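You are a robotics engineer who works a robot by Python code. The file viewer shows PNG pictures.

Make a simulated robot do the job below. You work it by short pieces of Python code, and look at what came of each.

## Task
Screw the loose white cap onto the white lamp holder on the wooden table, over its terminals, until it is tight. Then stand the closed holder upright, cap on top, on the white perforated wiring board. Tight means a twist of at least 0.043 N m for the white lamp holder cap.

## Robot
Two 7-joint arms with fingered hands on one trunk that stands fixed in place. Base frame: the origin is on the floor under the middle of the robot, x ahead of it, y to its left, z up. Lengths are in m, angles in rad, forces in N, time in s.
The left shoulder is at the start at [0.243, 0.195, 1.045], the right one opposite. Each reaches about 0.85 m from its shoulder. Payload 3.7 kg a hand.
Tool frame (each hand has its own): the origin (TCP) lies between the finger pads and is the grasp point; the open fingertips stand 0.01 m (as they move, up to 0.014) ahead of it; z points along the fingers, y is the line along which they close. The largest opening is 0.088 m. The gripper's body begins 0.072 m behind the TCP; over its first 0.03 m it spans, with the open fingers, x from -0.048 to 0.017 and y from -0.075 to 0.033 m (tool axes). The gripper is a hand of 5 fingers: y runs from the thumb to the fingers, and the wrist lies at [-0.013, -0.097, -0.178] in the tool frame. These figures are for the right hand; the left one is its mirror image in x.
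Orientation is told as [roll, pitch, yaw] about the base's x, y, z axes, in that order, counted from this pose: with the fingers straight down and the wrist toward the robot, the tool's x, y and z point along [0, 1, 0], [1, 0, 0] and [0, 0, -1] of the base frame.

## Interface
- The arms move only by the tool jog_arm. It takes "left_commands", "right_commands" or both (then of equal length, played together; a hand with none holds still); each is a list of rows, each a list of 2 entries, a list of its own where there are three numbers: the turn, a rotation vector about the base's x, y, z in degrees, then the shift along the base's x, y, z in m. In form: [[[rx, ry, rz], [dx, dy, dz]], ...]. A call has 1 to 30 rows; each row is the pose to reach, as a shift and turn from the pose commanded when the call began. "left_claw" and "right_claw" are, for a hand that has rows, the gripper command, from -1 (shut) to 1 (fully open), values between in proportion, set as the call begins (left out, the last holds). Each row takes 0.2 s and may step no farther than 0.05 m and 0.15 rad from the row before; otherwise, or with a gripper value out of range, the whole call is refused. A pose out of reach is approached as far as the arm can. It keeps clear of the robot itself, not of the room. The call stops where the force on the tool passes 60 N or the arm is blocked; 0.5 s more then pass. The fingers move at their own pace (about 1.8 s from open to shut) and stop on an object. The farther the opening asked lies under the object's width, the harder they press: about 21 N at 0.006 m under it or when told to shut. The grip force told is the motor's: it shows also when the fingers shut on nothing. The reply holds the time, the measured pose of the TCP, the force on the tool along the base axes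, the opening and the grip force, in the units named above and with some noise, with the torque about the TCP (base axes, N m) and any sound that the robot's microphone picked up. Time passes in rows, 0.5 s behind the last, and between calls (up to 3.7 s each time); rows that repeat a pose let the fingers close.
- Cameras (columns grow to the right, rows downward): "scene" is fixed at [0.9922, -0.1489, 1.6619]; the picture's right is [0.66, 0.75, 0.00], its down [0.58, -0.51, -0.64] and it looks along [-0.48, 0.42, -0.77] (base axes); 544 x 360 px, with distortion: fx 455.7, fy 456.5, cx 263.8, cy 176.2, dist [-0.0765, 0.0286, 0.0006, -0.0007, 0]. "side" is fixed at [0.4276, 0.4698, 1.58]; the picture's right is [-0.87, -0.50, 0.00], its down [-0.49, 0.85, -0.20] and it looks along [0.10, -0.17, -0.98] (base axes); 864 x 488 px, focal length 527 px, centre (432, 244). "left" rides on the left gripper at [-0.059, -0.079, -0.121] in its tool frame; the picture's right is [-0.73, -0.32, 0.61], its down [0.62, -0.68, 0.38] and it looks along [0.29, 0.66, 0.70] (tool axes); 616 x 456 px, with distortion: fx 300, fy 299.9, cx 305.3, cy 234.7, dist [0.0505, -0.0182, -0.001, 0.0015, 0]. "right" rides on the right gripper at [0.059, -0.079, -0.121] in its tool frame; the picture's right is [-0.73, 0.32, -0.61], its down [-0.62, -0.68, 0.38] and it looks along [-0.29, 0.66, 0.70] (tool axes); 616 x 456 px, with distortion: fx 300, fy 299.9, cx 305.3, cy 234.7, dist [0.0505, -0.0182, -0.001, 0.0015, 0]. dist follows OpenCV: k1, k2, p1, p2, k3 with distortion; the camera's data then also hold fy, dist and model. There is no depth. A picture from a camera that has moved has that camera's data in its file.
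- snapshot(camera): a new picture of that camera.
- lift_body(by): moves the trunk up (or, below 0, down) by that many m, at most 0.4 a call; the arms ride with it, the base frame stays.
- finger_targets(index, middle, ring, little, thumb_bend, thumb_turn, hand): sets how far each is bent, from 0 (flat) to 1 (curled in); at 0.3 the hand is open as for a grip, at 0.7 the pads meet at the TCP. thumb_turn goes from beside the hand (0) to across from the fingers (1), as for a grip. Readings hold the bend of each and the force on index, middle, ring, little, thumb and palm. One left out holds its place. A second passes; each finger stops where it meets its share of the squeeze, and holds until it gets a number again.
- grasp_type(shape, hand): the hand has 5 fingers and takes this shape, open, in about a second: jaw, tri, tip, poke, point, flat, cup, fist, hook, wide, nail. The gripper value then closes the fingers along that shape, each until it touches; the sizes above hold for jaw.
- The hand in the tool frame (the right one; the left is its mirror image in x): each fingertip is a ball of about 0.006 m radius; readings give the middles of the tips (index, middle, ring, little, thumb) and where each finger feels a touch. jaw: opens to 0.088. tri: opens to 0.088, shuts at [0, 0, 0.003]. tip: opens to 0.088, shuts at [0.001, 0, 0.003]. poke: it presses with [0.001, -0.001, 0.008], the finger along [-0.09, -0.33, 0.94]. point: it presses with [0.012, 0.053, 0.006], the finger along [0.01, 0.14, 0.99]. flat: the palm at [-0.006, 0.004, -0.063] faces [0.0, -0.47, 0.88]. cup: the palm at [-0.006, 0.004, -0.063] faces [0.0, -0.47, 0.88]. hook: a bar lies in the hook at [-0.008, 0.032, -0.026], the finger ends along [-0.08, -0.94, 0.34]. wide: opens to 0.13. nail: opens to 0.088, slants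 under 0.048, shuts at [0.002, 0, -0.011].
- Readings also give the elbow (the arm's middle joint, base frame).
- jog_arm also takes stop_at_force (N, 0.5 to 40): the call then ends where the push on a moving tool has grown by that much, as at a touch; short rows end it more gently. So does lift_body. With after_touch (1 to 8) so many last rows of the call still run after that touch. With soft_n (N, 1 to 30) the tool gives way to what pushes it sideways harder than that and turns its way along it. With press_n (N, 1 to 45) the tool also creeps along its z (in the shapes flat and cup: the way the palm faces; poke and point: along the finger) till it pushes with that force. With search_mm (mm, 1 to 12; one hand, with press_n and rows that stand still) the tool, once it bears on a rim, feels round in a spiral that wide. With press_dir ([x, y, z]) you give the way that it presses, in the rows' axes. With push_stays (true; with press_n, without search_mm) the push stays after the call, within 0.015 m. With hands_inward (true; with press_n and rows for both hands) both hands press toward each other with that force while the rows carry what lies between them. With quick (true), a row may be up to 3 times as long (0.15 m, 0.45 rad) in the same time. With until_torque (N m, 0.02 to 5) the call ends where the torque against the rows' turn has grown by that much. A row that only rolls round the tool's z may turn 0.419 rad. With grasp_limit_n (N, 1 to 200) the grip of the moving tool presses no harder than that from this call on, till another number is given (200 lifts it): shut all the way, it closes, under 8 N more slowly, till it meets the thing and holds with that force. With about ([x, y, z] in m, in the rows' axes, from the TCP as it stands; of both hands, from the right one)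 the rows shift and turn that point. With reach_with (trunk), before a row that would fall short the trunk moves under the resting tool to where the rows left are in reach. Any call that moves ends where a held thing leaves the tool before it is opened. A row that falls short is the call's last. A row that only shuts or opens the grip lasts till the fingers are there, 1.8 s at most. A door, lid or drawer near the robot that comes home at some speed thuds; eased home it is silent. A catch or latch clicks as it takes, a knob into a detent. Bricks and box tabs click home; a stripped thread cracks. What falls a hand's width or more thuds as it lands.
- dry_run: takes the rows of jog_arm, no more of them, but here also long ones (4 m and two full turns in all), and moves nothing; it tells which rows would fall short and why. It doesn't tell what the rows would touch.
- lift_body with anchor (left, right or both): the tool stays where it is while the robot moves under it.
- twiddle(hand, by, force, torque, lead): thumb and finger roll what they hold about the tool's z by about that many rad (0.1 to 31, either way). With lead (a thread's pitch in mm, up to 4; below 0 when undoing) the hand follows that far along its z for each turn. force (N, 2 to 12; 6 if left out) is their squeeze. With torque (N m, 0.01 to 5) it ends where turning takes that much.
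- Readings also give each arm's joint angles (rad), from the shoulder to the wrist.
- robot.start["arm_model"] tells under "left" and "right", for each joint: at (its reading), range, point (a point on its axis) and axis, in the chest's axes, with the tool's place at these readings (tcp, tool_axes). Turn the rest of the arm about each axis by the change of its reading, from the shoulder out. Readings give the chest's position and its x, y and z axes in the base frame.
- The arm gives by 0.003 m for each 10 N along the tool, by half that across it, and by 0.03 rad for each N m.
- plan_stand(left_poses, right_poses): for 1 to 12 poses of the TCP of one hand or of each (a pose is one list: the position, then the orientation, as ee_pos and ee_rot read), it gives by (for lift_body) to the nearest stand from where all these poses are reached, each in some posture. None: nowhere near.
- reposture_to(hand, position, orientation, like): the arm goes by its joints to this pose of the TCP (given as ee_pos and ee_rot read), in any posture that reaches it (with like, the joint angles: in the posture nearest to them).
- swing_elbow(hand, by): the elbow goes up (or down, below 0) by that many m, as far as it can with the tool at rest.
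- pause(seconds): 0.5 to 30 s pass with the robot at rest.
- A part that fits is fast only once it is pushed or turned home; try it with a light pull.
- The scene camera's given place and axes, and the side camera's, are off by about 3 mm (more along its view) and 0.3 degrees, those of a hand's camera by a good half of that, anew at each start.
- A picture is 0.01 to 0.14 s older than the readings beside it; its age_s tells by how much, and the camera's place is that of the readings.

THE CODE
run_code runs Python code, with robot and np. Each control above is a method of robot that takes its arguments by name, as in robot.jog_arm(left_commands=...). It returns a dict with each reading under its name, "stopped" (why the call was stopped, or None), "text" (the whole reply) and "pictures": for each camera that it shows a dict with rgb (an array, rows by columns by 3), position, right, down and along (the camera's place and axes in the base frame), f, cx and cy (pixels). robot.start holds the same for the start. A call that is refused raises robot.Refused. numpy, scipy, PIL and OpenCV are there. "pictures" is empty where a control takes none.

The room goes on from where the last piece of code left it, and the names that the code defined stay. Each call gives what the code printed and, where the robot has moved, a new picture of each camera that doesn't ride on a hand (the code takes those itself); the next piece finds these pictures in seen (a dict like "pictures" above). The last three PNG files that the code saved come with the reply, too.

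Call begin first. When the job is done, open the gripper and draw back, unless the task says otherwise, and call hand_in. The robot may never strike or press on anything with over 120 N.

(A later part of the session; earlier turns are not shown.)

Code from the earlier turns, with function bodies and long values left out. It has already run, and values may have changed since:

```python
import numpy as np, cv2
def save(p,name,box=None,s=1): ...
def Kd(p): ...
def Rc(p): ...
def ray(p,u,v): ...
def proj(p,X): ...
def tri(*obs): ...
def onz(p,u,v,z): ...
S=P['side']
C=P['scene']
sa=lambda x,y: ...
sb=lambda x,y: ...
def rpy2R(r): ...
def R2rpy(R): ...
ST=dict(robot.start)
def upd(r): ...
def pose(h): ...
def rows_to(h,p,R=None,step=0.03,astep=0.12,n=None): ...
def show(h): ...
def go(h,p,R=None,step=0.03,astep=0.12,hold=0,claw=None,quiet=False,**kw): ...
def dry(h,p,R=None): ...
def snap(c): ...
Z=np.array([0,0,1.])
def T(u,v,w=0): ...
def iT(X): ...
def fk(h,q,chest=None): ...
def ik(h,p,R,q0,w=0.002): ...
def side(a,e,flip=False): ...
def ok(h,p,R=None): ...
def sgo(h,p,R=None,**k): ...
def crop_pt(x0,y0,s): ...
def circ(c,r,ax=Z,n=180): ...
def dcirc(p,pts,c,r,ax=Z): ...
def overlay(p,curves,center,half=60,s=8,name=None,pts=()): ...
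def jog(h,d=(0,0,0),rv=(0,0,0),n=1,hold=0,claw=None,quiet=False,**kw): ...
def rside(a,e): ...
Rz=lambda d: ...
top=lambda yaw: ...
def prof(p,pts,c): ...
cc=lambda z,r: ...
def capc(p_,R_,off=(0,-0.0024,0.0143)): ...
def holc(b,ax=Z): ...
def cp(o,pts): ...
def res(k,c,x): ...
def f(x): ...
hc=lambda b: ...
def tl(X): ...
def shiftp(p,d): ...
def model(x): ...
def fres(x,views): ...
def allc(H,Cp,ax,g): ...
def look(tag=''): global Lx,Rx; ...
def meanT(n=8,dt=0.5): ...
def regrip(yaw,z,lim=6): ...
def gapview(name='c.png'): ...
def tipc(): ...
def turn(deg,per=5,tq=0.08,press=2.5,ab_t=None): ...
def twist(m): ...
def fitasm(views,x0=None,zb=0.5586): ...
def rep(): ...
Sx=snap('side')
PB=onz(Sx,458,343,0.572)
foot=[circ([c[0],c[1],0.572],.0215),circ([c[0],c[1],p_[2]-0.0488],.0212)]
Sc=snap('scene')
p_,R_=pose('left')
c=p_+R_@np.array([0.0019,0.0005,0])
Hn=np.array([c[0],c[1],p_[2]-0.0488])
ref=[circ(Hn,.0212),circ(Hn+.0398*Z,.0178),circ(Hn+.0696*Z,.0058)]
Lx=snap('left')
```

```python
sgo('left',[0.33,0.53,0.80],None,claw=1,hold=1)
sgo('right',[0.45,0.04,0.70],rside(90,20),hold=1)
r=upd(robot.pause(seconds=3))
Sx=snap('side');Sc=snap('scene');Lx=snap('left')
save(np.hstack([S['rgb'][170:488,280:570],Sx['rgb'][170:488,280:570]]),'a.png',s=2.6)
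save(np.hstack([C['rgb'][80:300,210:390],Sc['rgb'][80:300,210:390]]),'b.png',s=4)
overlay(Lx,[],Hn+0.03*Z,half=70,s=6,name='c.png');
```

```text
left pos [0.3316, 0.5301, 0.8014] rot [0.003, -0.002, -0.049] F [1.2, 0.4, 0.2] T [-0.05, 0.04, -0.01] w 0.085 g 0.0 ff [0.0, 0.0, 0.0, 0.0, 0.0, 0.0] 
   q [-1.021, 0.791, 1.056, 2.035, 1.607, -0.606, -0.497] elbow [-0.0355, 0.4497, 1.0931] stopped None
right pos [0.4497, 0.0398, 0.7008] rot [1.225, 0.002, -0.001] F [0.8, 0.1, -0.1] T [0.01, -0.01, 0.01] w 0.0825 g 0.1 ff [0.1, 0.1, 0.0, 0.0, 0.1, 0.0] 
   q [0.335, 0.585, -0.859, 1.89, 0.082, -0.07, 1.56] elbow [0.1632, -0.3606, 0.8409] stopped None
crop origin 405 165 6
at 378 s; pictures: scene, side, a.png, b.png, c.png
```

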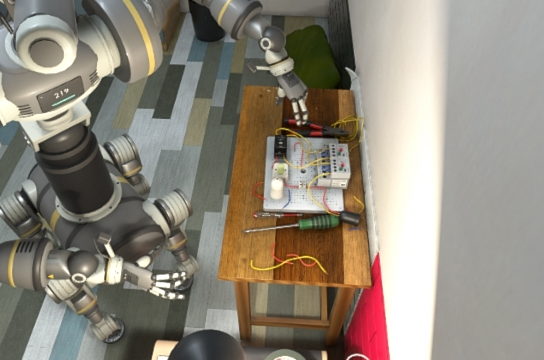

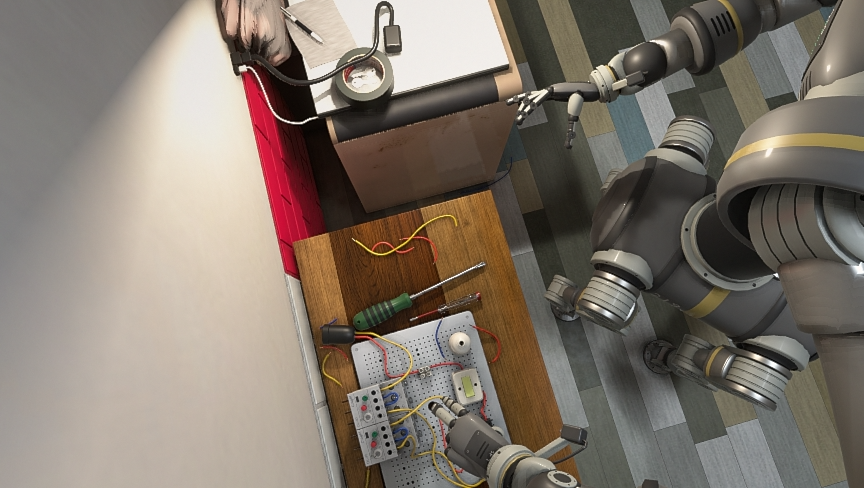

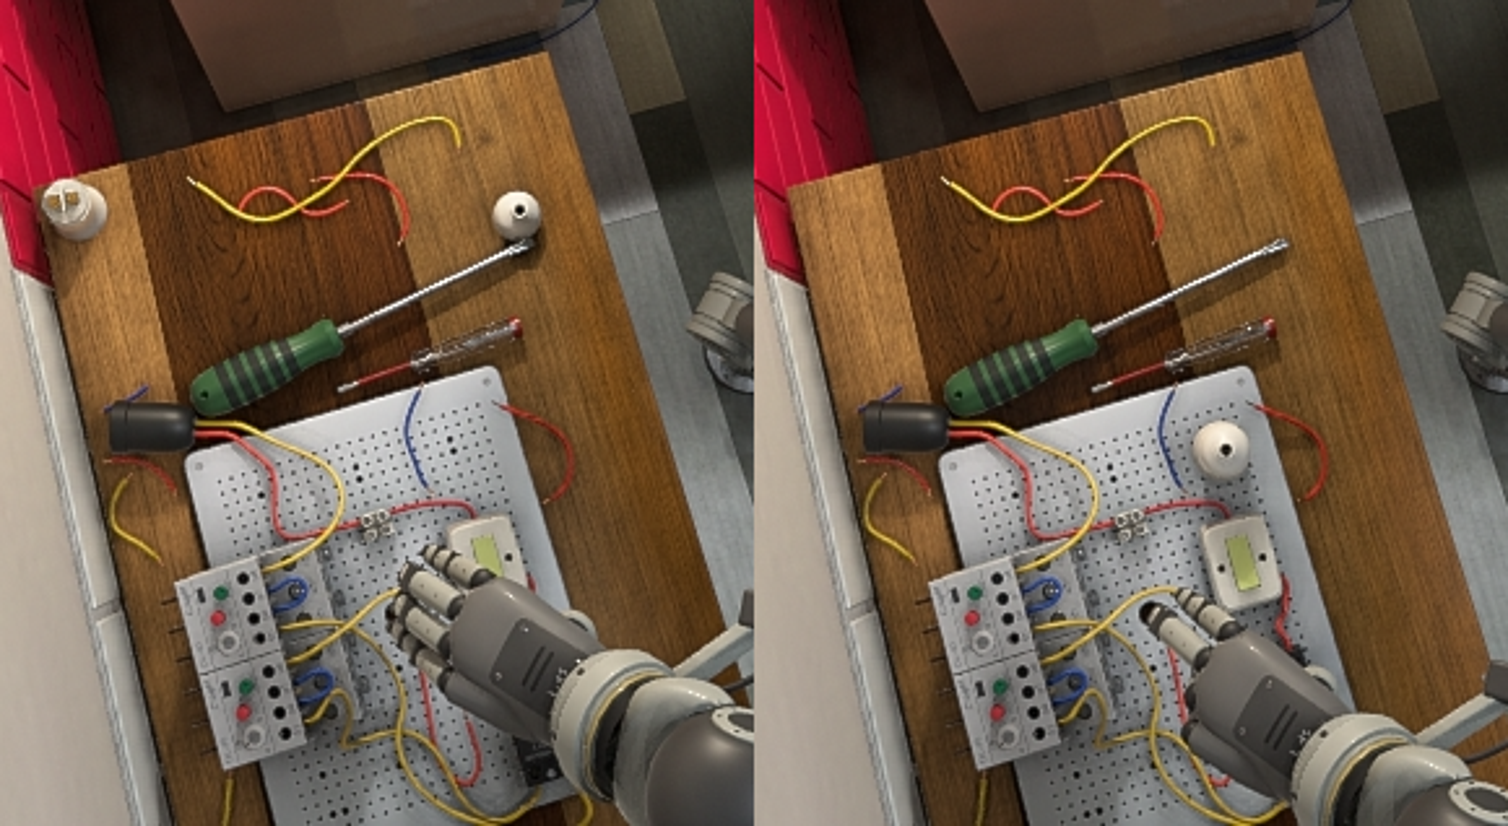

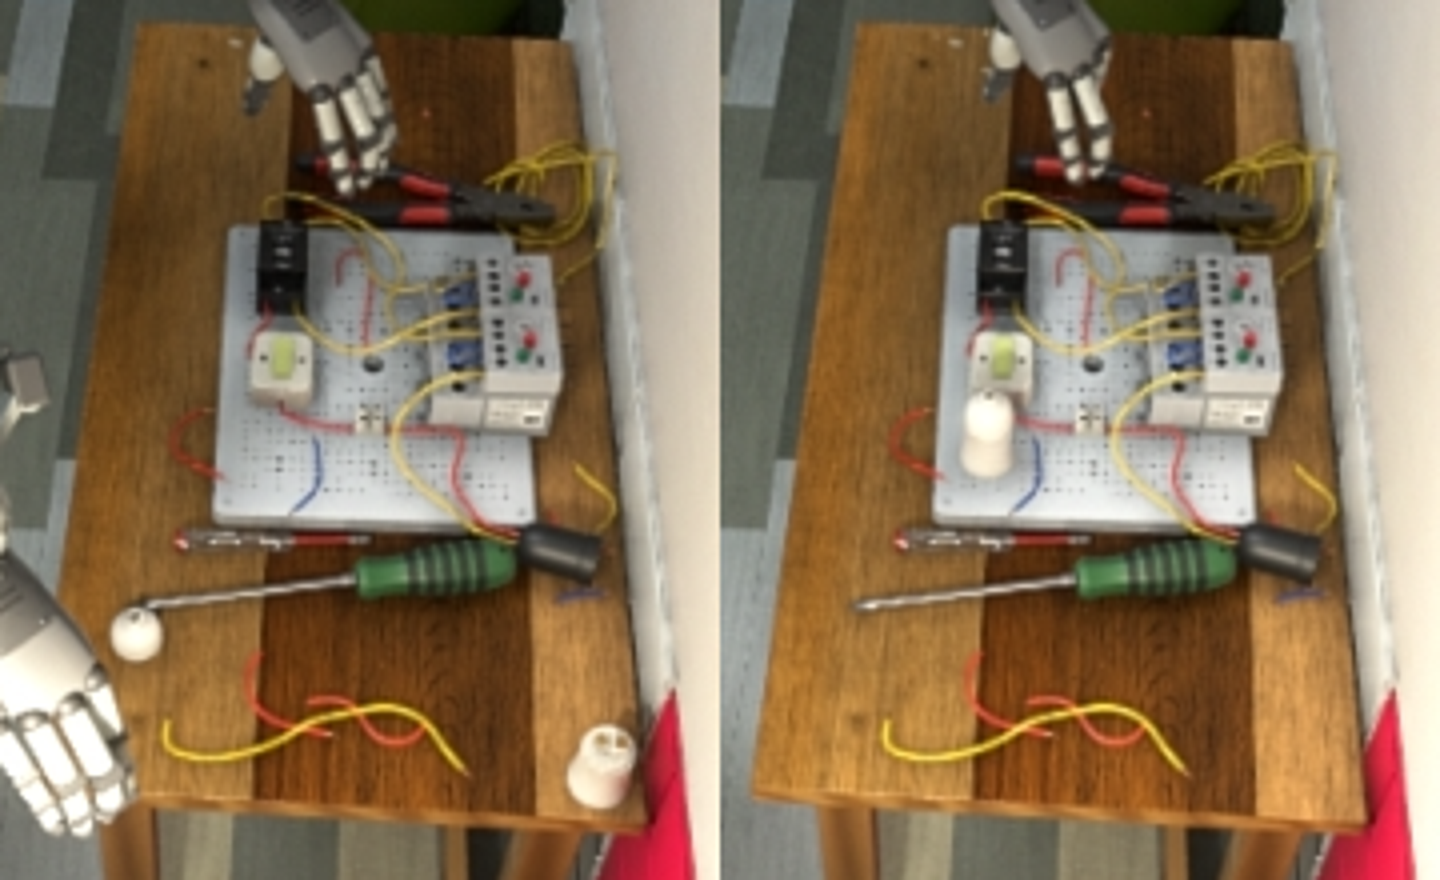

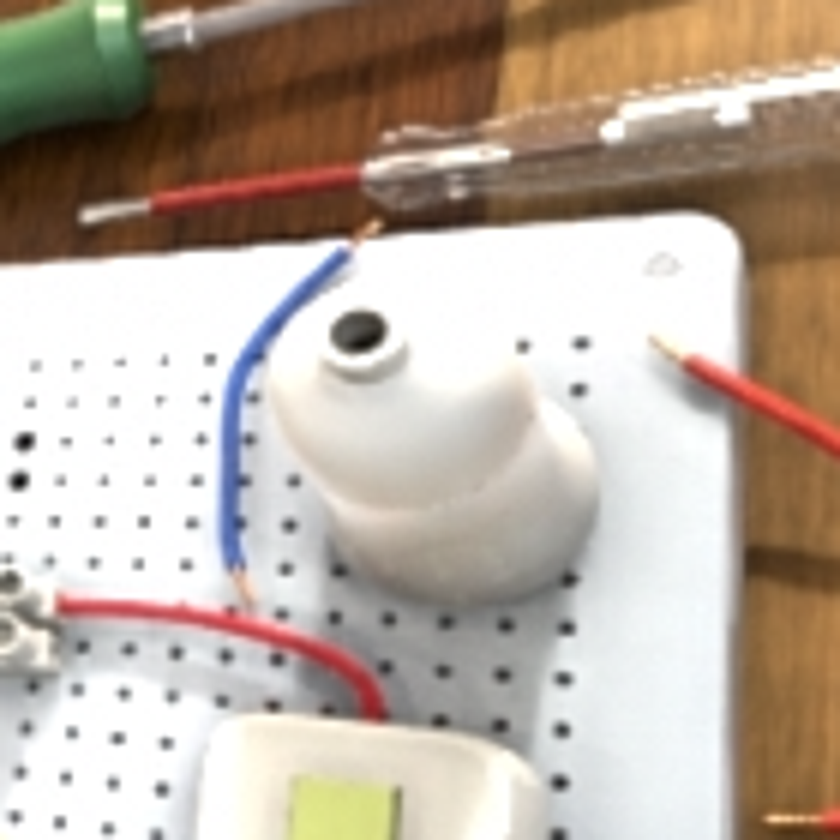

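Request:
hand_in()

```text
Handed in.
```

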